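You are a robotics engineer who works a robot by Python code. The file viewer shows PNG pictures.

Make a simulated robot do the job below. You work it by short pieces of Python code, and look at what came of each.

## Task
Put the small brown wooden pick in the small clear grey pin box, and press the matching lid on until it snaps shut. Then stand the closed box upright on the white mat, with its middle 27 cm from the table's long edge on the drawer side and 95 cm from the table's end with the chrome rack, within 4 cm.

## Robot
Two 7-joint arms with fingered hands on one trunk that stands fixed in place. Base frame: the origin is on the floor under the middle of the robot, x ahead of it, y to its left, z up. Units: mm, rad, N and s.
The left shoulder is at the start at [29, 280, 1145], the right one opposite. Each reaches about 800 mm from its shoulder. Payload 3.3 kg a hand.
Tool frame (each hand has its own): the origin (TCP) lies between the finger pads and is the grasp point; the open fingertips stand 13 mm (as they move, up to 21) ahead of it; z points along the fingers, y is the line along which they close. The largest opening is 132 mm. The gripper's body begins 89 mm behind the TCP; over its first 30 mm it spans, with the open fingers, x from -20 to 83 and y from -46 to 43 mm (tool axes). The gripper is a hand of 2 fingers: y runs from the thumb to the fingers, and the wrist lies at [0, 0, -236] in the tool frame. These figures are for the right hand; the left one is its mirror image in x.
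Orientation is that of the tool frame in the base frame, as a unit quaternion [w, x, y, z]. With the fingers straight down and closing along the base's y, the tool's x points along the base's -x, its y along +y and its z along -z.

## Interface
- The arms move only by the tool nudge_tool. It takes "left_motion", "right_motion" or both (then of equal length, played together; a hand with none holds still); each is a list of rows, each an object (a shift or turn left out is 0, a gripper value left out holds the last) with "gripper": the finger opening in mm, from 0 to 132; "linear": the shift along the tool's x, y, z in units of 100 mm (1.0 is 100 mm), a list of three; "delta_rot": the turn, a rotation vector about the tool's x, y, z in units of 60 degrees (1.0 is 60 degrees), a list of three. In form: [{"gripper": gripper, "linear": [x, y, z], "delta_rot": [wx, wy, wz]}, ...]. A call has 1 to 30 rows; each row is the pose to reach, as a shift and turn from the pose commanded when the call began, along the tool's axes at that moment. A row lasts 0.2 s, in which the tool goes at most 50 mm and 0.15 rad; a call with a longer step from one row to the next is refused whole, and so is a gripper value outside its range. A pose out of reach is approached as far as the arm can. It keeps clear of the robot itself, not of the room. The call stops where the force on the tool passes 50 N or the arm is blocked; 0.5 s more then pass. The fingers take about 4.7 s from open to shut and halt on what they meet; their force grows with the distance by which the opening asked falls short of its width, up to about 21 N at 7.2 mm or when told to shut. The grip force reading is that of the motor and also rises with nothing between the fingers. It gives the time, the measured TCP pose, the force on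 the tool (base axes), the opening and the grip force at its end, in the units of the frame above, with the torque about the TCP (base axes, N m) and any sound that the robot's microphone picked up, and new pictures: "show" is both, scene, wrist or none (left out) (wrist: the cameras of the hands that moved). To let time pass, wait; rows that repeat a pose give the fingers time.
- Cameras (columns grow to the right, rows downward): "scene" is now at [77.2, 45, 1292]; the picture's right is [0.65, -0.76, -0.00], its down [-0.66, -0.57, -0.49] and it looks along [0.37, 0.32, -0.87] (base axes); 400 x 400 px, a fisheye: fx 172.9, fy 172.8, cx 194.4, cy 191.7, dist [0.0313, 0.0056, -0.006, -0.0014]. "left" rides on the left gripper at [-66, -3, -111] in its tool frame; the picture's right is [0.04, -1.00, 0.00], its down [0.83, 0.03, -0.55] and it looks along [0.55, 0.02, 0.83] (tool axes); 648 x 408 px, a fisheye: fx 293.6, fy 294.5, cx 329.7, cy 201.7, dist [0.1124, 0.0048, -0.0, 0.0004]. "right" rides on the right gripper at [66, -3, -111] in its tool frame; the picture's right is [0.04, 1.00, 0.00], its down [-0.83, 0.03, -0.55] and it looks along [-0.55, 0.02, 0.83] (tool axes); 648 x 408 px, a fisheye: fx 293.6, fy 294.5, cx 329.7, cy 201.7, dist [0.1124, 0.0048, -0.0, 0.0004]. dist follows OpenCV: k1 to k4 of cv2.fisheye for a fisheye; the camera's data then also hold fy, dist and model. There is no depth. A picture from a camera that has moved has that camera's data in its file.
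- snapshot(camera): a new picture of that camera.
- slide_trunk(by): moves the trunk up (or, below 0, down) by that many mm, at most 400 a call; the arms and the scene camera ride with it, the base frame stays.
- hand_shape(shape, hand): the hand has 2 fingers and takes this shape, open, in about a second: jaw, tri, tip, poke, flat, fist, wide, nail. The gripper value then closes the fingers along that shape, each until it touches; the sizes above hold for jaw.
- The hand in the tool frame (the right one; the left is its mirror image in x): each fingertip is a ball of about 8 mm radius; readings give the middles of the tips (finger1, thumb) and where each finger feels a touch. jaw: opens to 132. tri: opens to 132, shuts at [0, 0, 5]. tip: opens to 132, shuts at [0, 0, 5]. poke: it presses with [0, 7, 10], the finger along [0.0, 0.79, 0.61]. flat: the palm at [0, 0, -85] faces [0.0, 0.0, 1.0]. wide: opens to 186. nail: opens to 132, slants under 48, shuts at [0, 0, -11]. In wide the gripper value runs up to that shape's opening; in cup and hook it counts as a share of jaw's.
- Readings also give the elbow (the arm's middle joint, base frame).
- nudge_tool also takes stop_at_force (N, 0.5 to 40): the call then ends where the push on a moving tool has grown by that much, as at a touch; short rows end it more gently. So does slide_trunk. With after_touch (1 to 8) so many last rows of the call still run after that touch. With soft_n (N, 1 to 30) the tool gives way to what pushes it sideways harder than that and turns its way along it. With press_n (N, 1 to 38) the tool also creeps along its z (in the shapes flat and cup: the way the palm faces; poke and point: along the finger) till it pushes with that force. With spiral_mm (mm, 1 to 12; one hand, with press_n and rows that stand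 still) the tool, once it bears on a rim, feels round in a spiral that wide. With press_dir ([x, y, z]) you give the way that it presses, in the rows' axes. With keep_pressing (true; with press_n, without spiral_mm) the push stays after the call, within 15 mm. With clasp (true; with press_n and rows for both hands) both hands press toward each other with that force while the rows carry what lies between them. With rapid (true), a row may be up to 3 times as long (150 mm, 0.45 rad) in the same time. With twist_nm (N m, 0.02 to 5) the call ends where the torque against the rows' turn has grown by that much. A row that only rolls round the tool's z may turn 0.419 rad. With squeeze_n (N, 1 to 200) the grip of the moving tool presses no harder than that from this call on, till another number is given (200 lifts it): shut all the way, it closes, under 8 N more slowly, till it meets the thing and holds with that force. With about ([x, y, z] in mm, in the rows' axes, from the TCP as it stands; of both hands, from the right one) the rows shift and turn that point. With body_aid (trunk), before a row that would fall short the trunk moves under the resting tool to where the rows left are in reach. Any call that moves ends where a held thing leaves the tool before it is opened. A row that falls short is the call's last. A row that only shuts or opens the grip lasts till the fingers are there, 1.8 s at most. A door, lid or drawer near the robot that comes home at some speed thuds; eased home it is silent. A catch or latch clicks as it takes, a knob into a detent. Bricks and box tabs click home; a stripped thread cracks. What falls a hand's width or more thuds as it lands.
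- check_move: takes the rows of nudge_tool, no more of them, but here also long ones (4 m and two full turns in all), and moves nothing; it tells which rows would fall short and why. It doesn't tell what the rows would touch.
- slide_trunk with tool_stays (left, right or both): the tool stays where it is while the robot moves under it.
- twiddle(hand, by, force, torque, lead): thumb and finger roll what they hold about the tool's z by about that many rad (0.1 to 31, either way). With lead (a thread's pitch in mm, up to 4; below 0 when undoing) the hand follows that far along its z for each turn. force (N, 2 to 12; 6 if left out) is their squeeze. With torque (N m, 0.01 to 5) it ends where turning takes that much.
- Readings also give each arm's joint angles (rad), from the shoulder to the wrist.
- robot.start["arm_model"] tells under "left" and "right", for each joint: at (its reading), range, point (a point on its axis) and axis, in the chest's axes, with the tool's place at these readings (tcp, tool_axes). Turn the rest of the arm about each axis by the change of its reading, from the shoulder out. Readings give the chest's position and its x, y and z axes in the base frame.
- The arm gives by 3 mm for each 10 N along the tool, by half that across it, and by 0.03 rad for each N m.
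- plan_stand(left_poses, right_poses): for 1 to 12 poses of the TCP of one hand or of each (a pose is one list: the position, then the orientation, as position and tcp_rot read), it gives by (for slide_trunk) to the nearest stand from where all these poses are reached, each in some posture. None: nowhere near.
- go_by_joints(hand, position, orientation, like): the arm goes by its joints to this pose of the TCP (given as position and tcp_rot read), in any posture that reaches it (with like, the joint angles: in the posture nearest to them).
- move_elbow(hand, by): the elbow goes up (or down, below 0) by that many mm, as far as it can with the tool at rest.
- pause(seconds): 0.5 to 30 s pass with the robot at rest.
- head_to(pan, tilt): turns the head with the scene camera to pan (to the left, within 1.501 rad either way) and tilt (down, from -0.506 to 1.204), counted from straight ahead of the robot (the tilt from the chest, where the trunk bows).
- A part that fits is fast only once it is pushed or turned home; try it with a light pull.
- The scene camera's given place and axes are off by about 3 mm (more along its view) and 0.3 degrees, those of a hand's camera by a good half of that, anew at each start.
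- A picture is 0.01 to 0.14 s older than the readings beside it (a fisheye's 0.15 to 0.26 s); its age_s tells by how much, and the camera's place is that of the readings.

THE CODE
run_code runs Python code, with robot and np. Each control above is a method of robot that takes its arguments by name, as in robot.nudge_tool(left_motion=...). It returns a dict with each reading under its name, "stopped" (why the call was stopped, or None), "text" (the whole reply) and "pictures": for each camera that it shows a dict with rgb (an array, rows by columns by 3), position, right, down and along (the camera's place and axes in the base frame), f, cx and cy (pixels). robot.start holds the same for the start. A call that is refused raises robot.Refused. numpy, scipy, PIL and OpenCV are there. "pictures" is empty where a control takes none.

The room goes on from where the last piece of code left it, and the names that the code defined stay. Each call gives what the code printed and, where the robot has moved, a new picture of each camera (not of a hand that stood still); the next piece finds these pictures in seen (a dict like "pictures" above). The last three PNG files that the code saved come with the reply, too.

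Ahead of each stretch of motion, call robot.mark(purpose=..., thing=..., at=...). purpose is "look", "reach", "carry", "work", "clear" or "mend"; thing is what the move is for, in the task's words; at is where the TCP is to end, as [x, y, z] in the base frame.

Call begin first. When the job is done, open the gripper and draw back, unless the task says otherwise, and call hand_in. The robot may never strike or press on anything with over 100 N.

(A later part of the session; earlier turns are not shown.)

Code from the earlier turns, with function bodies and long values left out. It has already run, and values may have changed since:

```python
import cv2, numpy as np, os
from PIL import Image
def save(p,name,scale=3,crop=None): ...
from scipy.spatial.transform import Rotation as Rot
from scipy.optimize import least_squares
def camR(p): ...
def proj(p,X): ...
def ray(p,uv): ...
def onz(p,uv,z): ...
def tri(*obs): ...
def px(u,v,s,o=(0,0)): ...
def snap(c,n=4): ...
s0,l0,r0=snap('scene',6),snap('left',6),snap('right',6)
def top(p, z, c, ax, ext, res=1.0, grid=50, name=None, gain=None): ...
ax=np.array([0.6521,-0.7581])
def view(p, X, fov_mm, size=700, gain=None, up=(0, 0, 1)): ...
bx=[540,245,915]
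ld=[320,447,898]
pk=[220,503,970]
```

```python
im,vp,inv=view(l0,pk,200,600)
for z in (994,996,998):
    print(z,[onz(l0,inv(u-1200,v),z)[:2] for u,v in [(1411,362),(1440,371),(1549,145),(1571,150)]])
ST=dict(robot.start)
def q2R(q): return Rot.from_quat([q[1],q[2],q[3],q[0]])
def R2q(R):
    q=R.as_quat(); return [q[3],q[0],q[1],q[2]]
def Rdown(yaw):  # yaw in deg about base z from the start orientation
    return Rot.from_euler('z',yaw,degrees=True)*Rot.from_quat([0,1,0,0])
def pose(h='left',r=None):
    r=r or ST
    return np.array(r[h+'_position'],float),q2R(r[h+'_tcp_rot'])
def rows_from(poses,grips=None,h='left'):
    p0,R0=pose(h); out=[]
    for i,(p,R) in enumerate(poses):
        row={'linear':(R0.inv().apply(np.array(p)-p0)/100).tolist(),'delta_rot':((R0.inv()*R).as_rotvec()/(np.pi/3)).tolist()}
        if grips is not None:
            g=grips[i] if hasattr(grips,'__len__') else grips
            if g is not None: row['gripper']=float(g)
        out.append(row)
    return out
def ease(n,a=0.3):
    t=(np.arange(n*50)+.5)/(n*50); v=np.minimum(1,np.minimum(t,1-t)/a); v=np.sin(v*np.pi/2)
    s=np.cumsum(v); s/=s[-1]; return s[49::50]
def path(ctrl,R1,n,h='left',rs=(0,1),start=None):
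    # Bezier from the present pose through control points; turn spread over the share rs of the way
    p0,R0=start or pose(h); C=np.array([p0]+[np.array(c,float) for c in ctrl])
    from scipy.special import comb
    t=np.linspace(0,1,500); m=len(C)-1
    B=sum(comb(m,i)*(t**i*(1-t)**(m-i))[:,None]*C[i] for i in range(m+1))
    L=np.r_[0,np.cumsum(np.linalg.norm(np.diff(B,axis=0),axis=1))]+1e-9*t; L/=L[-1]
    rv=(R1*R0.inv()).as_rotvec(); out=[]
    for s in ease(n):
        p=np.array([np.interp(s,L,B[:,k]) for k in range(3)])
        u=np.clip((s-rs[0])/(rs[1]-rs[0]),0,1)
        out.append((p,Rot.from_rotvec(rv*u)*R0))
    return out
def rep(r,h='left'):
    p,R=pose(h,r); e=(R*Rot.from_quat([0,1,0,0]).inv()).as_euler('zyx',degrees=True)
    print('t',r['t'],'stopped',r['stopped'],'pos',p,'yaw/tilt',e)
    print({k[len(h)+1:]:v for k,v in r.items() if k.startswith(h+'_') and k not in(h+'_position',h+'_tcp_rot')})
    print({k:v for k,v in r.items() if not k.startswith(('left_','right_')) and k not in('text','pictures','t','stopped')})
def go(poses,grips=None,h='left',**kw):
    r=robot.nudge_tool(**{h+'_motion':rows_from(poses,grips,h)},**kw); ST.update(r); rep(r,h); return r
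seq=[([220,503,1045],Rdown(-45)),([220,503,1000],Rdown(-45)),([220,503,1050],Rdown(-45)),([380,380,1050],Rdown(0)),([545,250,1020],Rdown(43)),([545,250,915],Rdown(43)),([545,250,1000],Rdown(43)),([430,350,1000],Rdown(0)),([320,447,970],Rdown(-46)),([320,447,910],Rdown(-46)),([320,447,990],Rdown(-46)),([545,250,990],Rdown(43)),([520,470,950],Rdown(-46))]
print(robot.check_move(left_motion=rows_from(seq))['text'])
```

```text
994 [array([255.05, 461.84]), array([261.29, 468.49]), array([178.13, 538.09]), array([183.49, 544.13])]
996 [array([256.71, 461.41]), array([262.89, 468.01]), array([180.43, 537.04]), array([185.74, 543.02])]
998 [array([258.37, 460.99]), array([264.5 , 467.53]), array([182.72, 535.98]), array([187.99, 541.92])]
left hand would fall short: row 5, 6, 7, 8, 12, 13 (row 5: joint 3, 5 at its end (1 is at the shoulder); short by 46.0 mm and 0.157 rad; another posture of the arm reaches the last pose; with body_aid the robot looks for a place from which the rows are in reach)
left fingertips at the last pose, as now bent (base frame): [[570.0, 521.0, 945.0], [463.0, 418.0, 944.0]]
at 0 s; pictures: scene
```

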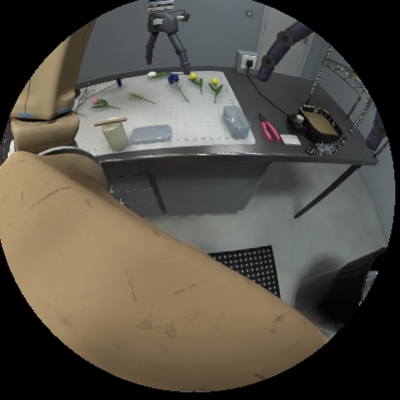

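```python
AM=robot.start['arm_model']
def fk(q,h='left',dz=0,st=None,pts=False):
    st=st or ST; m=AM[h]; P=np.array(m['point'],float); A=np.array(m['axis'],float); A/=np.linalg.norm(A,axis=1)[:,None]
    R=np.eye(3); t=np.zeros(3); J=[]
    for i in range(7):
        J.append(R@P[i]+t)
        Ri=cv2.Rodrigues(A[i]*(q[i]-m['at'][i]))[0]
        t=t+R@(P[i]-Ri@P[i]); R=R@Ri
    C=np.array(st['chest axes'],float).T; c=np.array(st['chest position'],float)+[0,0,dz]
    p=C@(R@np.array(m['tcp'])+t)+c; Rt=C@R@np.array(m['tool_axes']).T
    if pts: return p,Rt,np.array(J)@C.T+c
    return p,Rt
def ik(p,R,q0,h='left',dz=0,w=0.5,margin=0.03):
    rg=np.array(AM[h]['range']); Rm=R.as_matrix(); q0=np.clip(q0,rg[:,0]+margin+1e-3,rg[:,1]-margin-1e-3)
    def f(q):
        a,b=fk(q,h,dz); return np.r_[a-p,200*cv2.Rodrigues(b@Rm.T)[0].ravel(),w*(q-q0)]
    s=least_squares(f,q0,bounds=(rg[:,0]+margin,rg[:,1]-margin),max_nfev=60)
    return s.x,np.linalg.norm(s.fun[:6])
print(fk(ST['left_joint angles'],pts=True))
print(robot.plan_stand(left_poses=[list(map(float,p))+R2q(R) for p,R in seq[1:]])['text'])
for dz in (0,60,120,180,240):
    q=np.array(ST['left_joint angles']); print('dz',dz)
    for p,R in seq:
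        q,e=ik(np.array(p,float),R,q,dz=dz); print('  ',p,q,round(e,1),fk(q,dz=dz,pts=True)[2][3].round())
```

```text
(array([ 387.18,  409.8 , 1118.53]), array([[-1.,  0.,  0.],
       [ 0.,  1.,  0.],
       [-0.,  0., -1.]]), array([[  28.34,  213.79, 1145.43],
       [  28.34,  279.89, 1145.43],
       [  74.55,  275.01, 1219.41],
       [ 196.98,  286.47, 1384.4 ],
       [ 329.84,  436.02, 1388.07],
       [ 386.26,  409.12, 1354.81],
       [ 386.48,  409.21, 1299.84]]))
by: 0.0
dz 0
   [220, 503, 1045] [ 2.48 -0.09  1.55  2.07  1.14  0.79 -2.96] 0.0 [ 216.  282. 1370.]
   [220, 503, 1000] [ 2.16 -0.03  1.36  2.12  1.44  0.58 -2.97] 2.0 [ 274.  299. 1303.]
   [220, 503, 1050] [ 2.32 -0.06  1.34  2.03  1.44  0.74 -2.9 ] 0.0 [ 247.  290. 1339.]
   [380, 380, 1050] [ 2.42 -0.29  1.96  1.66  1.4   0.75 -1.27] 0.0 [ 235.  220. 1344.]
   [545, 250, 1020] [ 2.13 -0.1   2.54  0.64  1.39  0.98  0.34] 19.7 [ 294.  267. 1268.]
   [545, 250, 915] [ 1.89 -0.09  2.54  0.56  1.25  0.93  0.26] 3.5 [ 315.  270. 1204.]
   [545, 250, 1000] [ 2.08 -0.1   2.54  0.62  1.37  0.97  0.33] 15.7 [ 299.  268. 1257.]
   [430, 350, 1000] [ 2.23 -0.31  1.99  1.47  1.44  0.6  -1.07] 0.0 [ 268.  215. 1301.]
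   [320, 447, 970] [ 2.13 -0.23  1.67  1.95  1.39  0.48 -2.55] 0.0 [ 281.  242. 1288.]
   [320, 447, 910] [ 1.98 -0.21  1.72  1.99  1.36  0.3  -2.58] 0.0 [ 301.  245. 1245.]
   [320, 447, 990] [ 2.17 -0.23  1.64  1.93  1.42  0.53 -2.52] 0.0 [ 275.  242. 1298.]
   [545, 250, 990] [ 2.06 -0.1   2.54  0.62  1.36  0.97  0.32] 13.9 [ 301.  268. 1251.]
   [520, 470, 950] [ 2.02  0.32  2.54  0.65  1.07  1.07 -1.88] 7.2 [ 286.  387. 1232.]
dz 60
   [220, 503, 1045] [ 2.12 -0.02  1.38  2.13  1.44  0.54 -2.97] 4.1 [ 281.  302. 1351.]
   [220, 503, 1000] [ 1.99  0.01  1.46  2.15  1.44  0.39 -2.97] 8.0 [ 298.  310. 1315.]
   [220, 503, 1050] [ 2.13 -0.02  1.38  2.13  1.44  0.55 -2.97] 3.4 [ 279.  301. 1355.]
   [380, 380, 1050] [ 2.21 -0.36  1.84  1.76  1.42  0.54 -1.37] 0.0 [ 266.  204. 1358.]
   [545, 250, 1020] [ 2.   -0.09  2.54  0.59  1.32  0.95  0.3 ] 9.0 [ 307.  269. 1293.]
   [545, 250, 915] [ 1.76 -0.08  2.53  0.51  1.15  0.89  0.2 ] 0.0 [ 320.  272. 1226.]
   [545, 250, 1000] [ 1.95 -0.09  2.54  0.58  1.29  0.94  0.28] 6.3 [ 311.  270. 1280.]
   [430, 350, 1000] [ 2.11 -0.35  2.    1.56  1.33  0.47 -1.17] 0.0 [ 282.  204. 1330.]
   [320, 447, 970] [ 2.01 -0.21  1.76  1.99  1.32  0.31 -2.59] 0.0 [ 298.  246. 1313.]
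   [320, 447, 910] [ 1.84 -0.19  1.81  1.97  1.31  0.13 -2.57] 0.0 [ 313.  251. 1264.]
   [320, 447, 990] [ 2.   -0.22  1.66  1.98  1.42  0.34 -2.57] 0.0 [ 298.  243. 1312.]
   [545, 250, 990] [ 1.93 -0.09  2.54  0.57  1.27  0.94  0.27] 5.1 [ 313.  270. 1274.]
   [520, 470, 950] [ 1.87  0.33  2.54  0.58  1.06  0.99 -1.87] 3.4 [ 295.  391. 1252.]
dz 120
   [220, 503, 1045] [ 1.94  0.01  1.48  2.16  1.44  0.34 -2.97] 8.6 [ 302.  312. 1363.]
   [220, 503, 1000] [ 1.82  0.04  1.57  2.16  1.44  0.19 -2.97] 7.9 [ 312.  319. 1324.]
   [220, 503, 1050] [ 1.96  0.01  1.47  2.16  1.44  0.36 -2.97] 8.4 [ 301.  311. 1367.]
   [380, 380, 1050] [ 2.08 -0.37  1.88  1.82  1.33  0.39 -1.43] 0.0 [ 283.  199. 1384.]
   [545, 250, 1020] [ 1.86 -0.09  2.54  0.54  1.23  0.92  0.25] 2.2 [ 317.  271. 1315.]
   [545, 250, 915] [ 1.62 -0.07  2.54  0.44  1.03  0.84  0.14] 0.6 [ 320.  275. 1244.]
   [545, 250, 1000] [ 1.82 -0.08  2.54  0.52  1.19  0.91  0.23] 0.9 [ 319.  272. 1301.]
   [430, 350, 1000] [ 1.98 -0.36  2.04  1.59  1.23  0.34 -1.2 ] 0.0 [ 295.  202. 1356.]
   [320, 447, 970] [ 1.87 -0.19  1.84  1.97  1.27  0.14 -2.57] 0.0 [ 312.  253. 1331.]
   [320, 447, 910] [ 1.7  -0.17  1.91  1.89  1.24 -0.02 -2.51] 0.0 [ 320.  258. 1282.]
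   [320, 447, 990] [ 1.91 -0.2   1.81  1.98  1.28  0.2  -2.58] 0.0 [ 308.  250. 1345.]
   [545, 250, 990] [ 1.8  -0.09  2.54  0.53  1.16  0.9   0.2 ] 0.4 [ 319.  270. 1297.]
   [520, 470, 950] [ 1.72  0.34  2.54  0.51  1.01  0.89 -1.88] 3.6 [ 298.  392. 1272.]
dz 180
   [220, 503, 1045] [ 1.78  0.05  1.6   2.15  1.44  0.13 -2.97] 6.9 [ 314.  321. 1372.]
   [220, 503, 1000] [ 1.65  0.07  1.7   2.13  1.44 -0.03 -2.97] 2.0 [ 317.  328. 1333.]
   [220, 503, 1050] [ 1.79  0.04  1.59  2.16  1.44  0.15 -2.97] 7.3 [ 314.  320. 1376.]
   [380, 380, 1050] [ 1.92 -0.37  1.9   1.82  1.29  0.23 -1.43] 0.0 [ 299.  199. 1402.]
   [545, 250, 1020] [ 1.76 -0.11  2.54  0.57  1.07  0.85  0.13] 0.1 [ 320.  265. 1344.]
   [545, 250, 915] [ 1.48 -0.07  2.54  0.37  0.9   0.79  0.08] 5.7 [ 314.  276. 1264.]
   [545, 250, 1000] [ 1.67 -0.07  2.53  0.44  1.1   0.86  0.19] 0.0 [ 321.  275. 1319.]
   [430, 350, 1000] [ 1.84 -0.35  2.07  1.55  1.16  0.22 -1.19] 0.0 [ 306.  204. 1376.]
   [320, 447, 970] [ 1.7  -0.17  1.9   1.89  1.24 -0.02 -2.51] 0.0 [ 320.  258. 1341.]
   [320, 447, 910] [ 1.52 -0.15  1.94  1.76  1.21 -0.16 -2.4 ] 0.0 [ 318.  262. 1290.]
   [320, 447, 990] [ 1.64 -0.2   1.74  1.9   1.41 -0.02 -2.5 ] 0.0 [ 319.  250. 1330.]
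   [545, 250, 990] [ 1.67 -0.09  2.54  0.51  1.03  0.84  0.12] 0.1 [ 321.  269. 1320.]
   [520, 470, 950] [ 1.57  0.34  2.54  0.44  0.95  0.79 -1.88] 8.0 [ 296.  392. 1291.]
dz 240
   [220, 503, 1045] [ 1.63  0.08  1.74  2.11  1.41 -0.08 -2.97] 0.0 [ 316.  332. 1385.]
   [220, 503, 1000] [ 1.49  0.08  1.82  2.02  1.41 -0.21 -2.88] 0.0 [ 313.  331. 1343.]
   [220, 503, 1050] [ 1.63  0.08  1.72  2.12  1.44 -0.06 -2.97] 0.6 [ 317.  330. 1385.]
   [380, 380, 1050] [ 1.78 -0.35  1.96  1.77  1.21  0.09 -1.4 ] 0.0 [ 308.  204. 1423.]
   [545, 250, 1020] [ 1.59 -0.07  2.54  0.42  1.    0.83  0.12] 1.4 [ 319.  275. 1355.]
   [545, 250, 915] [ 1.34 -0.07  2.54  0.31  0.75  0.72  0.01] 15.8 [ 303.  276. 1285.]
   [545, 250, 1000] [ 1.54 -0.07  2.54  0.4   0.95  0.81  0.11] 3.0 [ 317.  276. 1341.]
   [430, 350, 1000] [ 1.7  -0.32  2.11  1.46  1.07  0.14 -1.15] 0.0 [ 313.  212. 1397.]
   [320, 447, 970] [ 1.53 -0.15  1.95  1.76  1.2  -0.15 -2.4 ] 0.0 [ 318.  263. 1352.]
   [320, 447, 910] [ 1.37 -0.13  1.98  1.58  1.13 -0.25 -2.25] 0.0 [ 309.  268. 1303.]
   [320, 447, 990] [ 1.45 -0.19  1.74  1.78  1.4  -0.2  -2.39] 0.0 [ 315.  252. 1334.]
   [545, 250, 990] [ 1.52 -0.07  2.54  0.39  0.93  0.8   0.09] 4.0 [ 316.  276. 1334.]
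   [520, 470, 950] [ 1.42  0.33  2.54  0.38  0.86  0.68 -1.89] 16.7 [ 290.  389. 1312.]
at 0 s; pictures: scene
```

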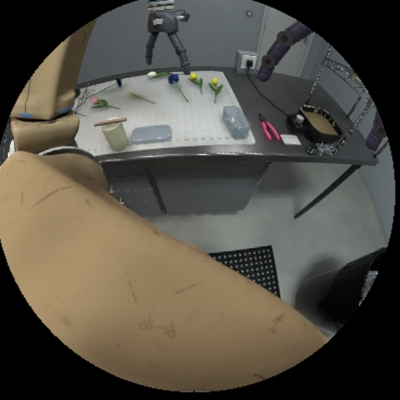

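```python
import time
def fkj(q,h='left',dz=0):
    m=AM[h]; P=np.array(m['point'],float); A=np.array(m['axis'],float); A/=np.linalg.norm(A,axis=1)[:,None]
    R=np.eye(3); t=np.zeros(3); J=[];AX=[]
    for i in range(7):
        J.append(R@P[i]+t);AX.append(R@A[i])
        Ri=cv2.Rodrigues(A[i]*(q[i]-m['at'][i]))[0]
        t=t+R@(P[i]-Ri@P[i]); R=R@Ri
    C=np.array(ST['chest axes'],float).T; c=np.array(ST['chest position'],float)+[0,0,dz]
    p=C@(R@np.array(m['tcp'])+t)+c; Rt=C@R@np.array(m['tool_axes']).T
    J=np.array(J)@C.T+c; AX=np.array(AX)@C.T
    return p,Rt,np.vstack([np.cross(AX,p-J).T,200*AX.T]),J
def ik2(p,R,q,h='left',dz=0,it=60,k=0.0):
    rg=np.array(AM[h]['range']); Rm=R.as_matrix(); q=np.array(q,float)
    for i in range(it):
        a,b,Jm,_=fkj(q,h,dz); e=np.r_[p-a,200*cv2.Rodrigues(Rm@b.T)[0].ravel()]
        Ji=Jm.T@np.linalg.inv(Jm@Jm.T+100*np.eye(6)); dq=Ji@e
        if k and i<it-8:
            g=np.exp(-(q-rg[:,0])/.15)-np.exp(-(rg[:,1]-q)/.15); n=np.linalg.svd(Jm)[2][-1]; dq+=n*np.clip(k*(n@g)/(np.abs(g).sum()+1e-9),-.1,.1)
        dq*=min(1,.4/(np.abs(dq).max()+1e-9)); q=np.clip(q+dq,rg[:,0],rg[:,1])
        if not k and np.linalg.norm(e)<.2: break
    return q,np.linalg.norm(e)
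def marg(q,h='left'):
    rg=np.array(AM[h]['range']); return np.minimum(q-rg[:,0],rg[:,1]-q).min()
rng=np.random.default_rng(0); rg=np.array(AM['left']['range'])
t0=time.time()
for dz in (0,120):
  for nm,p,yaws in [('pick',[220,503,1000],(-45,135)),('lid',[320,447,905],(-46,134)),('box',[545,250,980],(43,-137)),('tgt',[505,475,940],(-46,0,43,134,-137))]:
    for y in yaws:
        sols=[]
        for i in range(16):
            q,e=ik2(np.array(p,float),Rdown(y),rng.uniform(rg[:,0],rg[:,1]),dz=dz,it=40)
            if e<5:
                q,e=ik2(np.array(p,float),Rdown(y),q,dz=dz,k=.1,it=50)
                if e<1 and not any(np.abs(q-s).max()<.4 for s in sols): sols.append(q)
        print(dz,nm,y)
        for s in sols: print('    ',s,round(marg(s),2),fkj(s,dz=dz)[3][3].round())
print(time.time()-t0)
```

```text
0 pick -45
     [ 0.3   2.3  -0.24  2.15 -1.2   0.62  2.87] 0.14 [   7.  501. 1336.]
0 pick 135
     [ 0.29  2.33 -0.26  2.15 -1.17  0.62 -0.27] 0.24 [   7.  497. 1340.]
     [ 2.47 -0.05  1.69  2.16  0.96  0.65  0.09] 0.35 [ 221.  292. 1365.]
0 lid -46
     [ 2.22 -0.14  2.06  2.03  0.96  0.38 -2.66] 0.26 [ 275.  264. 1302.]
0 lid 134
     [ 2.45  1.14 -2.4   1.98 -1.4   0.27 -0.07] 0.07 [ 138.  536. 1235.]
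     [-0.46  2.21  0.27  2.02 -1.04  0.36 -0.  ] 0.35 [ 138.  508. 1291.]
     [ 2.27 -0.12  2.12  2.03  0.88  0.39  0.46] 0.29 [ 269.  270. 1312.]
0 box 43
     [ 1.68 -0.17 -0.32  0.08  1.18 -1.93  1.31] 0.04 [ 312.  223. 1191.]
     [ 1.68  0.05  0.33  0.08 -1.18 -1.93 -2.84] 0.04 [ 316.  304. 1191.]
0 box -137
0 tgt -46
     [ 1.59  0.27 -0.27  0.1   1.28 -1.86 -0.77] 0.07 [ 311.  351. 1167.]
     [ 1.59  0.5   0.29  0.1  -1.28 -1.86  1.53] 0.07 [ 280.  427. 1167.]
     [ 2.02  0.33  2.53  0.69  1.06  1.07 -1.92] 0.04 [ 285.  390. 1232.]
0 tgt 0
     [ 2.02  0.33  2.53  0.69  1.06  1.07 -1.12] 0.04 [ 285.  390. 1232.]
     [ 1.59  0.27 -0.27  0.1   1.28 -1.86  0.03] 0.07 [ 311.  351. 1167.]
0 tgt 43
0 tgt 134
     [2.02 0.33 2.53 0.69 1.06 1.07 1.22] 0.04 [ 285.  390. 1232.]
0 tgt -137
     [2.05 0.32 2.54 0.75 0.99 1.06 2.71] 0.03 [ 285.  386. 1239.]
     [ 1.59  0.5   0.29  0.1  -1.28 -1.86 -0.06] 0.07 [ 280.  427. 1167.]
120 pick -45
     [ 0.03  2.21 -0.46  2.23 -0.83  0.25  2.96] 0.04 [  56.  522. 1428.]
120 pick 135
     [2.21 0.11 1.91 2.22 0.89 0.24 0.04] 0.29 [ 270.  339. 1419.]
     [ 0.11  2.11 -0.43  2.22 -0.98  0.23 -0.2 ] 0.29 [  44.  536. 1406.]
120 lid -46
     [ 1.56  1.23 -1.75  1.86 -1.36 -0.08  2.97] 0.04 [ 152.  545. 1254.]
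     [ 1.86 -0.09  2.14  1.91  0.97  0.06 -2.58] 0.32 [ 315.  279. 1322.]
120 lid 134
     [ 1.89 -0.06  2.19  1.92  0.92  0.07  0.55] 0.34 [ 314.  285. 1330.]
     [ 1.84  1.19 -2.12  1.88 -1.22 -0.02 -0.14] 0.24 [ 158.  542. 1280.]
     [-0.89  2.2   0.29  1.93 -0.77  0.11 -0.  ] 0.26 [ 188.  510. 1351.]
120 box 43
     [ 1.34 -0.15 -0.25  0.35  1.22 -1.79  1.32] 0.22 [ 312.  230. 1214.]
     [ 1.08 -0.02 -0.26  0.92  0.54 -2.    1.97] 0.01 [ 293.  267. 1142.]
     [ 1.79 -0.02 -2.52  0.56 -1.12  0.88 -1.68] 0.04 [ 319.  259. 1294.]
     [ 1.06 -0.07  0.13  0.96 -0.37 -1.99  2.65] 0.01 [ 291.  262. 1137.]
     [ 1.39  0.06  0.12  0.26 -1.24 -1.68 -2.81] 0.19 [ 318.  300. 1229.]
120 box -137
     [ 1.37  0.05  0.17  0.3  -1.23 -1.73  0.32] 0.23 [ 317.  299. 1223.]
     [ 1.16 -0.04 -0.39  0.75  0.91 -1.99 -1.48] 0.01 [ 302.  259. 1163.]
     [ 1.79 -0.02 -2.52  0.56 -1.12  0.89  1.46] 0.04 [ 319.  259. 1294.]
     [ 1.05 -0.03 -0.13  0.98  0.23 -1.99 -0.93] 0.01 [ 289.  267. 1134.]
120 tgt -46
     [ 1.71  0.33  2.45  0.56  1.07  0.8  -1.86] 0.12 [ 299.  392. 1271.]
     [ 1.18  0.45  0.34  0.45 -1.14 -1.71  1.36] 0.29 [ 275.  414. 1182.]
     [ 1.21  0.27 -0.03  0.45  1.14 -1.71 -0.6 ] 0.29 [ 298.  357. 1182.]
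     [ 0.95  0.31  0.28  0.96 -0.12 -1.9   0.47] 0.11 [ 261.  375. 1117.]
120 tgt 0
     [ 1.72  0.44 -2.53  0.57 -1.06  0.8  -2.85] 0.03 [ 299.  390. 1272.]
     [ 1.21  0.27 -0.03  0.45  1.14 -1.71  0.2 ] 0.29 [ 298.  357. 1182.]
     [ 1.18  0.44  0.35  0.46 -1.13 -1.72  2.16] 0.28 [ 275.  413. 1181.]
     [ 1.71  0.33  2.45  0.55  1.07  0.8  -1.06] 0.12 [ 299.  392. 1271.]
120 tgt 43
     [ 1.23  0.27 -0.01  0.43  1.15 -1.69  0.93] 0.31 [ 299.  356. 1186.]
     [ 1.69  0.42 -2.5   0.47 -1.13  0.81 -2.18] 0.06 [ 302.  383. 1263.]
     [ 1.71  0.33  2.45  0.55  1.07  0.8  -0.31] 0.12 [ 299.  392. 1271.]
120 tgt 134
     [ 0.97  0.31  0.38  0.91 -0.43 -1.9  -2.44] 0.11 [ 264.  378. 1122.]
     [ 1.69  0.42 -2.5   0.47 -1.13  0.81 -0.59] 0.06 [ 302.  383. 1263.]
     [ 1.21  0.46  0.29  0.4  -1.16 -1.67 -1.75] 0.31 [ 275.  417. 1189.]
     [1.71 0.33 2.45 0.55 1.07 0.8  1.28] 0.11 [ 299.  392. 1271.]
120 tgt -137
     [ 1.69  0.42 -2.5   0.47 -1.13  0.81  0.96] 0.06 [ 302.  383. 1263.]
     [ 1.22  0.27 -0.02  0.43  1.15 -1.7  -2.21] 0.31 [ 299.  356. 1185.]
     [1.75 0.31 2.48 0.64 0.99 0.81 2.74] 0.09 [ 301.  386. 1280.]
3.3437442779541016
at 0 s; pictures: none, as the robot has not moved
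```

```python
def RL(yaw,lean):  # lean: wrist away from the camera side (left hand)
    return Rdown(yaw)*Rot.from_euler('y',-lean,degrees=True)
print(RL(43,20).apply([0,0,-236]),RL(43,20).apply([-66,-3,-111]))
for ln in (12,16,20,25):
    seq=[([330,470,1110],RL(70,ln/2)),([221,502,1045],RL(135,ln)),([221,502,1000],RL(135,ln)),([221,502,1050],RL(135,ln)),([380,380,1050],RL(90,ln)),([545,250,1020],RL(43,ln)),([545,250,910],RL(43,ln)),([545,250,1000],RL(43,ln)),([430,350,1000],RL(90,ln)),([320,447,970],RL(134,ln)),([320,447,905],RL(134,ln)),([320,447,990],RL(134,ln)),([545,250,990],RL(43,ln)),([545,250,930],RL(43,ln)),([500,380,970],RL(0,ln)),([510,470,930],RL(-46,ln))]
    print(ln,robot.check_move(left_motion=rows_from(seq))['text'])
    q=np.array(ST['left_joint angles'])
    for p,R in seq:
        q,e=ik2(np.array(p,float),R,q,k=.03,it=25); print('  ',p,q,round(e,1),round(marg(q),2),fkj(q)[3][3].round())
```

```text
[-59.03 -55.05 221.77] [ 19.64  14.21 126.88]
12 left hand would fall short: row 6, 7, 8, 9, 10, 13, 14, 15 (row 6: the arm would meet the robot's body; short by 173.0 mm and 0.663 rad; another posture of the arm reaches the last pose; with body_aid the robot looks for a place from which the rows are in reach)
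left fingertips at the last pose, as now bent (base frame): [[561.0, 520.0, 925.0], [454.0, 417.0, 924.0]]
   [330, 470, 1110] [ 2.69 -0.17  2.    1.73  1.    0.98 -0.46] 0.0 0.23 [ 176.  257. 1397.]
   [221, 502, 1045] [ 2.59 -0.23  1.85  2.11  0.69  0.84  0.16] 0.0 0.17 [ 196.  239. 1381.]
   [221, 502, 1000] [ 2.51 -0.2   1.9   2.18  0.66  0.68  0.15] 0.0 0.21 [ 218.  249. 1366.]
   [221, 502, 1050] [ 2.6  -0.24  1.85  2.1   0.69  0.86  0.16] 0.0 0.17 [ 194.  238. 1383.]
   [380, 380, 1050] [ 2.61 -0.4   2.3   1.82  0.83  0.85  0.1 ] 2.5 0.0 [ 194.  185. 1367.]
   [545, 250, 1020] [ 2.26 -0.3   2.53  0.98  1.    0.93 -0.  ] 0.0 0.03 [ 268.  210. 1298.]
   [545, 250, 910] [ 2.05 -0.4   2.39  1.13  0.9   0.63 -0.07] 8.3 0.0 [ 286.  184. 1245.]
   [545, 250, 1000] [ 2.21 -0.33  2.44  0.99  1.06  0.84  0.04] 0.0 0.07 [ 273.  201. 1285.]
   [430, 350, 1000] [ 2.41 -0.4   2.34  1.64  0.89  0.77  0.31] 4.9 0.0 [ 235.  185. 1330.]
   [320, 447, 970] [ 2.42 -0.25  2.2   1.95  0.71  0.71  0.57] 0.0 0.15 [ 239.  230. 1342.]
   [320, 447, 905] [ 2.27 -0.22  2.26  1.97  0.67  0.53  0.57] 0.0 0.18 [ 268.  238. 1308.]
   [320, 447, 990] [ 2.47 -0.25  2.2   1.93  0.71  0.78  0.56] 0.0 0.15 [ 228.  230. 1353.]
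   [545, 250, 990] [ 2.22 -0.34  2.49  1.05  0.96  0.84 -0.04] 0.0 0.06 [ 271.  198. 1286.]
   [545, 250, 930] [ 2.1  -0.4   2.42  1.12  0.92  0.67 -0.07] 2.2 0.0 [ 281.  183. 1256.]
   [500, 380, 970] [ 2.18 -0.21  2.1   1.4   1.18  0.42 -1.18] 0.0 0.19 [ 280.  243. 1289.]
   [510, 470, 930] [ 1.99  0.37  2.32  0.69  1.32  0.7  -1.83] 0.0 0.15 [ 281.  404. 1224.]
16 left hand would fall short: row 5, 6, 7, 8, 9, 10, 13, 14, 15, 16 (row 5: the arm would meet the robot's body; short by 18.0 mm and 0.07 rad; another posture of the arm reaches the last pose; with body_aid the robot looks for a place from which the rows are in reach)
left fingertips at the last pose, as now bent (base frame): [[561.0, 520.0, 925.0], [454.0, 417.0, 924.0]]
   [330, 470, 1110] [ 2.68 -0.21  1.98  1.76  0.99  0.94 -0.48] 0.0 0.19 [ 177.  245. 1395.]
   [221, 502, 1045] [ 2.55 -0.28  1.87  2.11  0.66  0.85  0.18] 0.0 0.12 [ 204.  225. 1373.]
   [221, 502, 1000] [ 2.48 -0.24  1.93  2.18  0.63  0.69  0.18] 0.0 0.16 [ 224.  235. 1359.]
   [221, 502, 1050] [ 2.58 -0.28  1.88  2.1   0.64  0.87  0.17] 0.0 0.12 [ 199.  226. 1377.]
   [380, 380, 1050] [ 2.66 -0.4   2.43  1.85  0.63  0.86  0.04] 7.5 0.0 [ 183.  183. 1374.]
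   [545, 250, 1020] [ 2.32 -0.39  2.54  1.14  0.85  0.86 -0.12] 0.0 0.01 [ 253.  185. 1306.]
   [545, 250, 910] [ 2.15 -0.4   2.57  1.28  0.62  0.62 -0.25] 22.8 0.0 [ 276.  180. 1265.]
   [545, 250, 1000] [ 2.29 -0.4   2.54  1.18  0.8   0.81 -0.16] 2.5 0.0 [ 256.  181. 1300.]
   [430, 350, 1000] [ 2.49 -0.4   2.52  1.68  0.62  0.82  0.22] 3.6 0.0 [ 222.  181. 1341.]
   [320, 447, 970] [ 2.47 -0.23  2.35  1.94  0.5   0.77  0.54] 0.0 0.17 [ 231.  233. 1351.]
   [320, 447, 905] [ 2.3  -0.21  2.37  1.95  0.51  0.59  0.58] 0.0 0.19 [ 264.  238. 1313.]
   [320, 447, 990] [ 2.49 -0.26  2.29  1.92  0.57  0.83  0.56] 0.0 0.14 [ 226.  226. 1355.]
   [545, 250, 990] [ 2.28 -0.4   2.53  1.2   0.8   0.78 -0.16] 7.0 0.0 [ 259.  181. 1296.]
   [545, 250, 930] [ 2.19 -0.4   2.57  1.28  0.65  0.66 -0.24] 20.0 0.0 [ 271.  180. 1275.]
   [500, 380, 970] [ 2.27 -0.21  2.23  1.55  1.    0.38 -1.33] 0.0 0.19 [ 267.  241. 1310.]
   [510, 470, 930] [ 2.04  0.37  2.35  0.83  1.25  0.65 -1.96] 0.0 0.21 [ 277.  404. 1236.]
20 left hand would fall short: row 5, 6, 7, 8, 9, 10, 13, 14, 15, 16 (row 5: the arm would meet the robot's body; short by 66.0 mm and 0.262 rad; another posture of the arm reaches the last pose; with body_aid the robot looks for a place from which the rows are in reach)
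left fingertips at the last pose, as now bent (base frame): [[561.0, 520.0, 925.0], [454.0, 416.0, 925.0]]
   [330, 470, 1110] [ 2.67 -0.25  1.96  1.8   0.98  0.91 -0.5 ] 0.0 0.15 [ 179.  233. 1392.]
   [221, 502, 1045] [ 2.51 -0.32  1.88  2.11  0.63  0.85  0.2 ] 0.0 0.08 [ 212.  213. 1363.]
   [221, 502, 1000] [ 2.44 -0.29  1.96  2.17  0.59  0.7   0.21] 0.0 0.11 [ 229.  222. 1350.]
   [221, 502, 1050] [ 2.55 -0.32  1.92  2.1   0.59  0.87  0.19] 0.0 0.08 [ 205.  214. 1369.]
   [380, 380, 1050] [ 2.71 -0.4   2.55  1.88  0.44  0.86 -0.01] 9.9 0.0 [ 174.  181. 1379.]
   [545, 250, 1020] [ 2.37 -0.4   2.57  1.26  0.7   0.8  -0.22] 25.0 0.0 [ 244.  180. 1317.]
   [545, 250, 910] [ 2.18 -0.4   2.57  1.38  0.52  0.55 -0.28] 59.2 0.0 [ 272.  180. 1273.]
   [545, 250, 1000] [ 2.34 -0.4   2.57  1.3   0.66  0.75 -0.25] 33.5 0.0 [ 248.  180. 1311.]
   [430, 350, 1000] [ 2.5  -0.4   2.57  1.7   0.49  0.83  0.18] 16.9 0.0 [ 219.  180. 1344.]
   [320, 447, 970] [ 2.47 -0.24  2.42  1.91  0.4   0.82  0.54] 0.0 0.15 [ 233.  228. 1348.]
   [320, 447, 905] [ 2.29 -0.23  2.42  1.92  0.44  0.64  0.6 ] 0.0 0.15 [ 266.  231. 1309.]
   [320, 447, 990] [ 2.48 -0.28  2.34  1.89  0.5   0.87  0.56] 0.0 0.12 [ 228.  219. 1350.]
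   [545, 250, 990] [ 2.33 -0.4   2.57  1.32  0.64  0.72 -0.25] 37.3 0.0 [ 251.  180. 1308.]
   [545, 250, 930] [ 2.22 -0.4   2.57  1.37  0.55  0.59 -0.28] 55.1 0.0 [ 267.  180. 1283.]
   [500, 380, 970] [ 2.31 -0.22  2.27  1.66  0.93  0.29 -1.41] 0.0 0.18 [ 260.  236. 1318.]
   [510, 470, 930] [ 2.06  0.39  2.36  0.89  1.24  0.6  -2.02] 0.0 0.2 [ 273.  410. 1239.]
25 left hand would fall short: row 5, 6, 7, 8, 9, 10, 13, 14, 15, 16 (row 5: the arm would meet the robot's body; short by 156.0 mm and 0.611 rad; another posture of the arm reaches the last pose; with body_aid the robot looks for a place from which the rows are in reach)
left fingertips at the last pose, as now bent (base frame): [[561.0, 520.0, 925.0], [454.0, 416.0, 925.0]]
   [330, 470, 1110] [ 2.66 -0.3   1.93  1.84  0.97  0.87 -0.53] 0.0 0.1 [ 180.  219. 1388.]
   [221, 502, 1045] [ 2.46 -0.38  1.9   2.11  0.6   0.86  0.22] 0.0 0.02 [ 220.  197. 1350.]
   [221, 502, 1000] [ 2.4  -0.34  1.99  2.16  0.55  0.71  0.25] 0.0 0.06 [ 236.  206. 1338.]
   [221, 502, 1050] [ 2.51 -0.37  1.95  2.1   0.54  0.88  0.2 ] 0.0 0.03 [ 212.  199. 1359.]
   [380, 380, 1050] [ 2.72 -0.4   2.57  1.9   0.33  0.85 -0.02] 31.5 0.0 [ 173.  180. 1379.]
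   [545, 250, 1020] [ 2.42 -0.4   2.57  1.4   0.57  0.71 -0.29] 66.5 0.0 [ 235.  180. 1327.]
   [545, 250, 910] [ 2.21 -0.4   2.57  1.5   0.41  0.46 -0.3 ] 102.9 0.0 [ 268.  180. 1281.]
   [545, 250, 1000] [ 2.39 -0.4   2.57  1.43  0.54  0.66 -0.3 ] 74.9 0.0 [ 240.  180. 1321.]
   [430, 350, 1000] [ 2.5  -0.4   2.57  1.72  0.4   0.83  0.18] 41.3 0.0 [ 220.  180. 1342.]
   [320, 447, 970] [ 2.44 -0.27  2.46  1.88  0.33  0.87  0.55] 0.0 0.11 [ 238.  219. 1340.]
   [320, 447, 905] [ 2.26 -0.27  2.45  1.88  0.37  0.7   0.63] 0.0 0.11 [ 269.  221. 1301.]
   [320, 447, 990] [ 2.45 -0.31  2.37  1.86  0.43  0.92  0.58] 0.0 0.09 [ 234.  210. 1341.]
   [545, 250, 990] [ 2.37 -0.4   2.57  1.45  0.52  0.63 -0.31] 78.9 0.0 [ 243.  180. 1317.]
   [545, 250, 930] [ 2.26 -0.4   2.57  1.5   0.43  0.5  -0.31] 98.1 0.0 [ 262.  180. 1291.]
   [500, 380, 970] [ 2.36 -0.23  2.31  1.78  0.87  0.17 -1.49] 0.0 0.17 [ 253.  234. 1327.]
   [510, 470, 930] [ 2.07  0.44  2.38  0.94  1.24  0.55 -2.09] 0.0 0.18 [ 267.  420. 1240.]
at 0 s; pictures: scene
```

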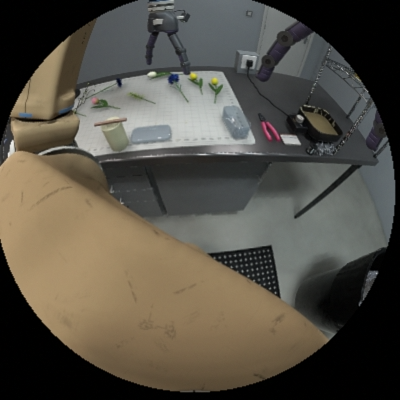

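```python
def mkseq(ln):
    return [([330,470,1110],RL(70,ln/2)),([221,502,1040],RL(135,ln)),([221,502,1000],RL(135,ln)),([221,502,1030],RL(135,ln)),([400,420,1020],RL(90,ln)),([545,250,995],RL(43,ln)),([545,250,912],RL(43,ln)),([545,250,985],RL(43,ln)),([450,380,985],RL(90,ln)),([320,447,950],RL(134,ln)),([320,447,905],RL(134,ln)),([320,447,970],RL(134,ln)),([450,380,985],RL(90,ln)),([545,250,985],RL(43,ln)),([545,250,930],RL(43,ln))]
for dz in (0,60,120,180,240):
    for ln in (0,3,6,9,12):
        q=np.array(ST['left_joint angles']); M=[];E=[]
        for p,R in mkseq(ln):
            q,e=ik2(np.array(p,float)-[5,2,5],R,q,k=.03,it=25,dz=dz); M.append(marg(q));E.append(e)
        print(dz,ln,np.array(M),round(max(E),1))
for ln in (0,3,6,9):
    print(ln,robot.check_move(left_motion=rows_from(mkseq(ln)))['text'])
```

```text
0 0 [0.25 0.29 0.31 0.32 0.27 0.   0.   0.   0.22 0.22 0.27 0.23 0.24 0.   0.  ] 107.7
0 3 [0.25 0.28 0.31 0.28 0.22 0.   0.19 0.   0.14 0.16 0.19 0.17 0.18 0.   0.17] 43.7
0 6 [0.26 0.24 0.28 0.24 0.17 0.01 0.09 0.1  0.11 0.15 0.18 0.16 0.14 0.07 0.1 ] 0.0
0 9 [0.25 0.2  0.24 0.21 0.12 0.06 0.02 0.09 0.09 0.14 0.18 0.15 0.11 0.09 0.03] 0.0
0 12 [0.21 0.16 0.2  0.17 0.07 0.04 0.   0.02 0.07 0.15 0.18 0.15 0.08 0.02 0.  ] 11.4
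60 0 [0.3  0.29 0.26 0.28 0.26 0.   0.12 0.   0.15 0.22 0.27 0.24 0.2  0.   0.1 ] 23.1
60 3 [0.27 0.29 0.26 0.28 0.21 0.03 0.15 0.12 0.14 0.22 0.26 0.23 0.17 0.1  0.16] 0.0
60 6 [0.24 0.28 0.26 0.27 0.16 0.07 0.08 0.1  0.11 0.21 0.25 0.21 0.13 0.1  0.07] 0.0
60 9 [0.21 0.26 0.26 0.27 0.12 0.05 0.02 0.03 0.09 0.2  0.23 0.19 0.09 0.03 0.01] 0.0
60 12 [0.18 0.22 0.26 0.24 0.07 0.   0.   0.   0.08 0.21 0.22 0.18 0.06 0.   0.  ] 10.8
120 0 [0.3  0.26 0.27 0.26 0.27 0.02 0.06 0.1  0.16 0.27 0.32 0.28 0.2  0.09 0.11] 0.0
120 3 [0.28 0.25 0.26 0.25 0.22 0.07 0.14 0.16 0.14 0.27 0.3  0.26 0.16 0.16 0.17] 0.0
120 6 [0.25 0.25 0.26 0.25 0.17 0.09 0.1  0.07 0.12 0.25 0.28 0.23 0.12 0.07 0.08] 0.0
120 9 [0.22 0.25 0.26 0.25 0.12 0.02 0.03 0.01 0.09 0.24 0.26 0.21 0.09 0.01 0.02] 0.0
120 12 [0.19 0.26 0.27 0.26 0.08 0.   0.   0.   0.09 0.2  0.21 0.19 0.05 0.   0.  ] 13.8
180 0 [0.33 0.28 0.32 0.29 0.28 0.04 0.   0.11 0.15 0.27 0.31 0.29 0.2  0.11 0.  ] 38.2
180 3 [0.3  0.28 0.32 0.29 0.23 0.11 0.1  0.17 0.13 0.27 0.3  0.27 0.16 0.17 0.2 ] 0.0
180 6 [0.27 0.28 0.32 0.29 0.18 0.09 0.16 0.08 0.12 0.27 0.29 0.24 0.12 0.08 0.13] 0.0
180 9 [0.25 0.28 0.32 0.29 0.13 0.02 0.08 0.01 0.1  0.26 0.26 0.22 0.08 0.01 0.05] 0.0
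180 12 [0.22 0.28 0.33 0.29 0.08 0.   0.03 0.   0.1  0.19 0.21 0.2  0.05 0.   0.  ] 17.1
240 0 [0.36 0.36 0.37 0.38 0.29 0.   0.   0.   0.19 0.31 0.34 0.31 0.21 0.   0.  ] 147.2
240 3 [0.34 0.35 0.37 0.37 0.23 0.15 0.   0.2  0.13 0.25 0.29 0.26 0.16 0.21 0.  ] 84.9
240 6 [0.31 0.35 0.37 0.37 0.18 0.12 0.   0.17 0.08 0.2  0.25 0.21 0.11 0.15 0.12] 11.7
240 9 [0.28 0.36 0.37 0.38 0.13 0.05 0.17 0.05 0.08 0.24 0.26 0.22 0.09 0.05 0.17] 0.0
240 12 [0.26 0.36 0.36 0.38 0.09 0.   0.11 0.   0.09 0.22 0.25 0.21 0.06 0.   0.07] 10.1
0 left hand would fall short: row 6, 7, 8, 9, 14, 15 (row 6: joint 3 at its end (1 is at the shoulder); short by 37.0 mm and 0.14 rad; another posture of the arm reaches the last pose; with body_aid the robot looks for a place from which the rows are in reach)
left fingertips at the last pose, as now bent (base frame): [[491.0, 304.0, 924.0], [593.0, 195.0, 924.0]]
3 left hand would fall short: row 6, 8, 14 (row 6: joint 3 at its end (1 is at the shoulder); short by 16.0 mm and 0.052 rad; another posture of the arm reaches the last pose; with body_aid the robot looks for a place from which the rows are in reach)
left fingertips at the last pose, as now bent (base frame): [[492.0, 304.0, 924.0], [593.0, 195.0, 924.0]]
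6 every row is in reach
left fingertips at the last pose, as now bent (base frame): [[492.0, 304.0, 924.0], [593.0, 195.0, 924.0]]
9 left hand would fall short: row 6, 7, 8, 9, 14, 15 (row 6: the arm would meet the robot's body; short by 86.0 mm and 0.314 rad; another posture of the arm reaches the last pose; with body_aid the robot looks for a place from which the rows are in reach)
left fingertips at the last pose, as now bent (base frame): [[492.0, 304.0, 924.0], [594.0, 196.0, 924.0]]
at 0 s; pictures: scene
```

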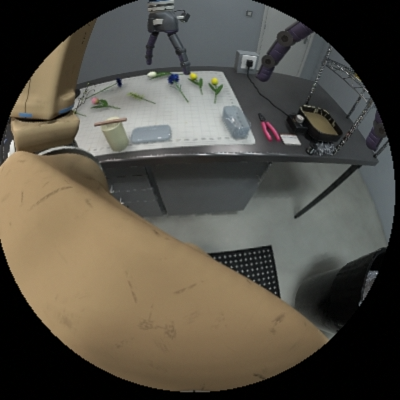

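```python
def rrect(c,yaw,L,W,r,z,n=10):
    pts=[]
    for k,(sx,sy) in enumerate([(1,1),(-1,1),(-1,-1),(1,-1)]):
        for t in np.linspace(k*np.pi/2,(k+1)*np.pi/2,n):
            pts.append([sx*(L/2-r)+r*np.cos(t),sy*(W/2-r)+r*np.sin(t)])
    pts=np.array(pts); y=np.radians(yaw); M=np.array([[np.cos(y),-np.sin(y)],[np.sin(y),np.cos(y)]])
    return np.c_[pts@M.T+np.array(c[:2]),np.full(len(pts),z)]
def draw(im,uv,col=(255,0,0)):
    cv2.polylines(im,[np.round(uv*16).astype(np.int32)],True,col,1,cv2.LINE_AA,4); return im
def sdist(poly,pts):
    poly=poly.astype(np.float32); 
    a=poly.astype(float); b=np.roll(a,-1,0); d=b-a
    out=[]
    for p in pts:
        t=np.clip(((p-a)*d).sum(1)/np.maximum((d*d).sum(1),1e-9),0,1); dd=np.linalg.norm(a+t[:,None]*d-p,axis=1).min()
        out.append(dd*(1 if cv2.pointPolygonTest(poly,(float(p[0]),float(p[1])),False)<0 else -1))
    return np.array(out)
from scipy.spatial import ConvexHull
def hull(uv): return uv[ConvexHull(uv).vertices]
ims,vs,_=view(s0,bx,220,gain=(60,230)); imr,vr,_=view(r0,bx,220,gain=(100,255))
sil_s=np.array([(155,205),(160,320),(230,410),(310,500),(365,528),(440,503),(487,450),(495,330),(470,285),(330,175),(265,155),(200,172)],float)
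sil_r=np.array([(905,195),(912,300),(960,410),(1015,520),(1060,548),(1160,530),(1200,485),(1213,385),(1160,270),(1080,148),(1030,143),(950,160)],float)-[700,0]
rim_s=np.array([(380,392),(450,365),(240,310)],float); rim_r=np.array([(1110,435),(1180,410),(975,345)],float)-[700,0]
def f(x):
    T=rrect(x[:2],x[2],x[3],x[4],16,893+x[5]); B=rrect(x[:2],x[2],x[6],x[7],12,893)
    o=x[8:10]
    return np.r_[sdist(hull(vs(np.r_[T,B]))+o,sil_s),sdist(hull(vr(np.r_[T,B]))-o,sil_r),sdist(vs(T)+o,rim_s),sdist(vr(T)-o,rim_r),o*.5]
s=least_squares(f,[545,250,43,132,70,55,115,58,0,0],diff_step=None,x_scale=1,method='trf',jac=lambda x:np.array([(f(x+e*.1)-f(x-e*.1))/.2 for e in np.eye(10)]).T); x=s.x; print(x,np.abs(s.fun).mean())
T=rrect(x[:2],x[2],x[3],x[4],16,893+x[5]); B=rrect(x[:2],x[2],x[6],x[7],12,893)
for im,v,sg in((ims,vs,1),(imr,vr,-1)): draw(im,v(T)+sg*x[8:]);draw(im,v(B)+sg*x[8:],(0,160,0))
Image.fromarray(np.hstack([ims,imr])).save('s.png')
```

```text
[540.51 250.57  54.54 126.02  62.33  51.45 125.2   57.78 -15.66  -3.92] 2.8124467810932807
at 0 s; pictures: s.png
```

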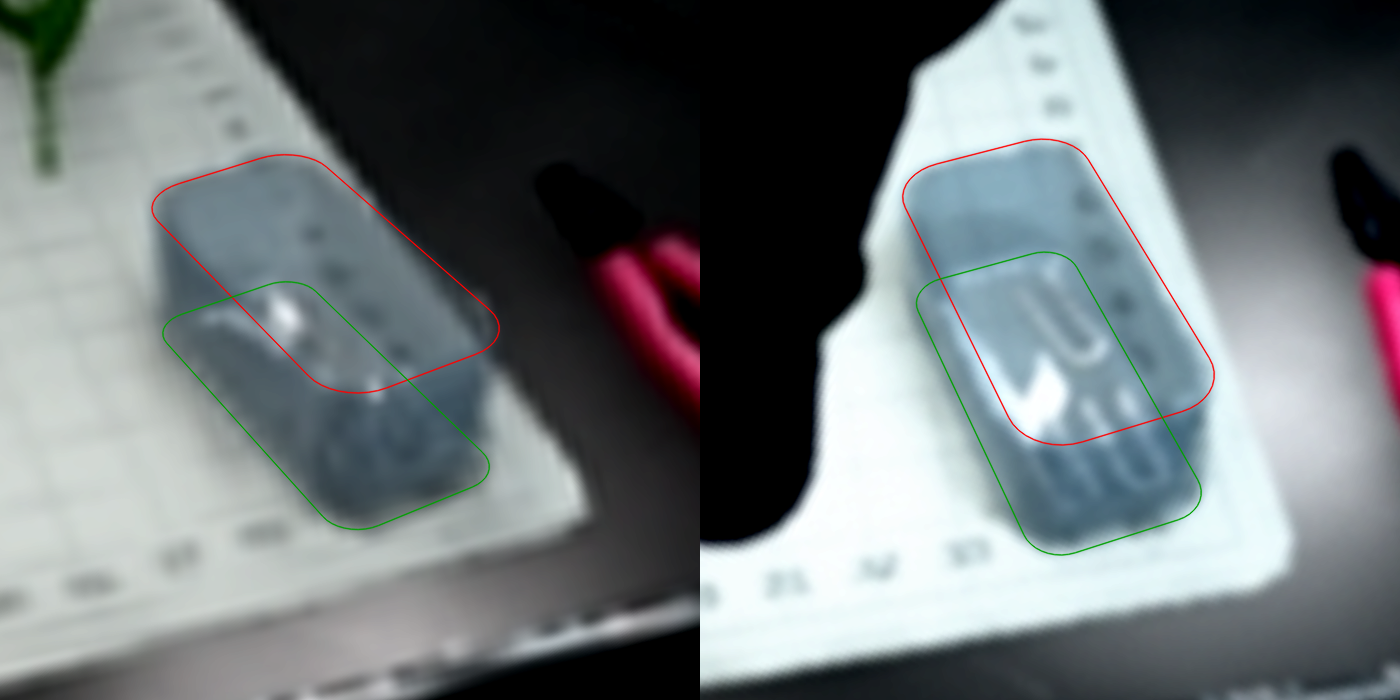

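```python
def mkseq(ln):
    b=54.5
    return [([330,470,1110],RL(70,ln/2)),([221,502,1040],RL(135,ln)),([221,502,1000],RL(135,ln)),([221,502,1030],RL(135,ln)),([400,420,1020],RL(95,ln)),([541,250,990],RL(b,ln)),([541,250,912],RL(b,ln)),([541,250,980],RL(b,ln)),([450,380,985],RL(95,ln)),([320,447,950],RL(134,ln)),([320,447,905],RL(134,ln)),([320,447,970],RL(134,ln)),([450,380,985],RL(95,ln)),([541,250,980],RL(b,ln)),([541,250,930],RL(b,ln))]
for dz in (0,60,100,140):
    for ln in (0,2,4,6,8):
        q=np.array(ST['left_joint angles']); M=[];E=[]
        for p,R in mkseq(ln):
            q,e=ik2(np.array(p,float)-[5,2,5],R,q,k=.02,it=30,dz=dz); M.append(marg(q));E.append(e)
        print(dz,ln,np.array(M),round(max(E),1),q)
for ln in (0,2,4,5,6,7,8):
    print(ln,robot.check_move(left_motion=rows_from(mkseq(ln)))['text'].split('\n')[0])
```

```text
0 0 [0.24 0.29 0.31 0.32 0.27 0.   0.07 0.   0.16 0.2  0.24 0.21 0.23 0.   0.02] 84.1 [ 1.96 -0.12  2.55  0.66  1.22  0.93  0.41]
0 2 [0.25 0.29 0.31 0.29 0.24 0.   0.19 0.   0.11 0.16 0.2  0.18 0.19 0.   0.14] 46.8 [ 1.95 -0.17  2.43  0.68  1.27  0.83  0.45]
0 4 [0.26 0.26 0.31 0.27 0.2  0.   0.14 0.04 0.13 0.14 0.17 0.15 0.16 0.03 0.16] 9.6 [ 1.98 -0.24  2.37  0.79  1.23  0.77  0.39]
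0 6 [0.26 0.24 0.28 0.24 0.17 0.01 0.09 0.09 0.12 0.14 0.17 0.15 0.14 0.07 0.1 ] 0.0 [ 2.01 -0.3   2.36  0.9   1.15  0.75  0.31]
0 8 [0.26 0.21 0.25 0.22 0.14 0.03 0.04 0.11 0.1  0.14 0.17 0.15 0.12 0.09 0.05] 0.0 [ 2.04 -0.35  2.37  0.99  1.07  0.73  0.25]
60 0 [0.3  0.29 0.26 0.28 0.26 0.   0.15 0.05 0.16 0.22 0.27 0.24 0.2  0.03 0.14] 2.4 [ 1.83 -0.16  2.43  0.68  1.17  0.76  0.37]
60 2 [0.28 0.29 0.26 0.28 0.23 0.02 0.14 0.11 0.15 0.22 0.27 0.23 0.18 0.09 0.17] 0.0 [ 1.87 -0.23  2.39  0.79  1.12  0.71  0.32]
60 4 [0.26 0.28 0.26 0.28 0.2  0.04 0.12 0.13 0.14 0.22 0.26 0.22 0.16 0.12 0.12] 0.0 [ 1.89 -0.28  2.38  0.89  1.06  0.68  0.26]
60 6 [0.24 0.28 0.26 0.27 0.17 0.05 0.07 0.1  0.12 0.21 0.24 0.2  0.13 0.1  0.07] 0.0 [ 1.91 -0.33  2.38  0.96  0.99  0.65  0.22]
60 8 [0.22 0.27 0.26 0.27 0.13 0.07 0.03 0.05 0.1  0.2  0.23 0.19 0.11 0.05 0.03] 0.0 [ 1.94 -0.37  2.39  1.03  0.93  0.64  0.17]
100 0 [0.3  0.26 0.26 0.26 0.27 0.02 0.1  0.11 0.17 0.27 0.31 0.27 0.2  0.1  0.15] 0.0 [ 1.75 -0.17  2.41  0.66  1.1   0.71  0.34]
100 2 [0.28 0.26 0.26 0.26 0.24 0.04 0.12 0.14 0.16 0.26 0.3  0.26 0.18 0.14 0.17] 0.0 [ 1.77 -0.23  2.37  0.77  1.06  0.66  0.3 ]
100 4 [0.26 0.26 0.25 0.25 0.2  0.06 0.13 0.12 0.14 0.25 0.28 0.24 0.15 0.12 0.12] 0.0 [ 1.8  -0.28  2.36  0.86  1.    0.62  0.25]
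100 6 [0.24 0.26 0.25 0.25 0.17 0.07 0.08 0.08 0.12 0.24 0.27 0.22 0.13 0.08 0.07] 0.0 [ 1.82 -0.33  2.37  0.94  0.94  0.6   0.21]
100 8 [0.22 0.26 0.25 0.25 0.14 0.05 0.04 0.03 0.1  0.23 0.25 0.21 0.11 0.03 0.03] 0.0 [ 1.84 -0.37  2.38  1.    0.87  0.59  0.17]
140 0 [0.31 0.26 0.28 0.26 0.28 0.04 0.06 0.14 0.17 0.29 0.33 0.29 0.2  0.14 0.14] 0.0 [ 1.64 -0.14  2.43  0.56  1.05  0.71  0.35]
140 2 [0.29 0.26 0.28 0.26 0.25 0.06 0.11 0.17 0.16 0.28 0.31 0.27 0.18 0.17 0.19] 0.0 [ 1.67 -0.21  2.36  0.67  1.02  0.63  0.32]
140 4 [0.27 0.25 0.28 0.26 0.21 0.08 0.13 0.12 0.14 0.27 0.3  0.25 0.15 0.12 0.14] 0.0 [ 1.69 -0.27  2.34  0.77  0.97  0.59  0.27]
140 6 [0.25 0.25 0.28 0.26 0.18 0.08 0.11 0.07 0.12 0.26 0.28 0.24 0.13 0.07 0.09] 0.0 [ 1.71 -0.32  2.34  0.86  0.91  0.57  0.23]
140 8 [0.24 0.25 0.28 0.26 0.15 0.04 0.06 0.03 0.11 0.25 0.26 0.22 0.1  0.03 0.04] 0.0 [ 1.73 -0.36  2.36  0.93  0.84  0.55  0.19]
0 left hand would fall short: row 6, 7, 8, 14 (row 6: joint 3, 5 at its end (1 is at the shoulder); short by 25.0 mm and 0.07 rad; another posture of the arm reaches the last pose; with body_aid the robot looks for a place from which the rows are in reach)
2 left hand would fall short: row 6, 8, 14 (row 6: joint 3 at its end (1 is at the shoulder); short by 18.0 mm and 0.052 rad; another posture of the arm reaches the last pose; with body_aid the robot looks for a place from which the rows are in reach)
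4 left hand would fall short: row 6 (row 6: joint 3 at its end (1 is at the shoulder); short by 7.0 mm and 0.017 rad; another posture of the arm reaches the last pose; with body_aid the robot looks for a place from which the rows are in reach)
5 every row is in reach
6 every row is in reach
7 left hand would fall short: row 7, 9, 15 (row 7: the arm would meet the robot's body; short by 17.0 mm and 0.0 rad; another posture of the arm reaches the last pose; with body_aid the robot looks for a place from which the rows are in reach)
8 left hand would fall short: row 6, 7, 8, 9, 14, 15 (row 6: the arm would meet the robot's body; short by 76.0 mm and 0.244 rad; another posture of the arm reaches the last pose; with body_aid the robot looks for a place from which the rows are in reach)
at 0 s; pictures: scene
```

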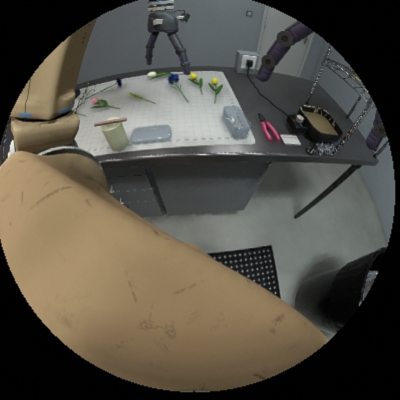

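```python
robot.mark(purpose='reach',thing='small brown wooden pick',at=[221,502,1002])
r=robot.slide_trunk(by=110,tool_stays='left'); ST.update(r); rep(r)
s1,l1,r1=snap('scene',6),snap('left',4),snap('right',6)
for ln in (0,1,2,3,4,5):
    print(ln,robot.check_move(left_motion=rows_from(mkseq(ln)))['text'].split('\n')[0])
top(s1,893,(300,350),ax,(-300,1200,-150,850),1,100,'s.png',gain=(0,200))
top(r1,893,(300,350),ax,(-300,1200,-150,850),1,100,'r.png')
top(r0,893,(300,350),ax,(-300,1200,-150,850),1,100,'l.png')
```

```text
t 2.4 stopped None pos [ 390.5  412.6 1124.1] yaw/tilt [ 0.  0. -0.]
{'force': [-1.1, 0.2, -0.2], 'moment': [-0.01, 0.0, -0.02], 'opening': 132.1, 'finger_force': 0.0, 'shape': 'jaw', 'fingertips': [[-0.4, 73.8, 5.3], [-0.3, -74.8, 5.1]], 'joint angles': [2.342, -0.201, 2.065, 1.663, 1.185, 0.705, -1.415], 'elbow': [243.2, 247.3, 1444.8]}
{'trunk travel left (down, up)': [-537.0, 224.0], 'chest position': [7.3, 1.1, 1265.2], 'chest axes': [[0.9999, 0.0, -0.0161], [0.0, 1.0, -0.0015], [0.0161, 0.0015, 0.9999]], 'head pan, tilt': [0.71, 1.059]}
0 every row is in reach
1 every row is in reach
2 every row is in reach
3 every row is in reach
4 every row is in reach
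5 every row is in reach
at 2 s; pictures: scene, right, s.png, r.png, l.png
```

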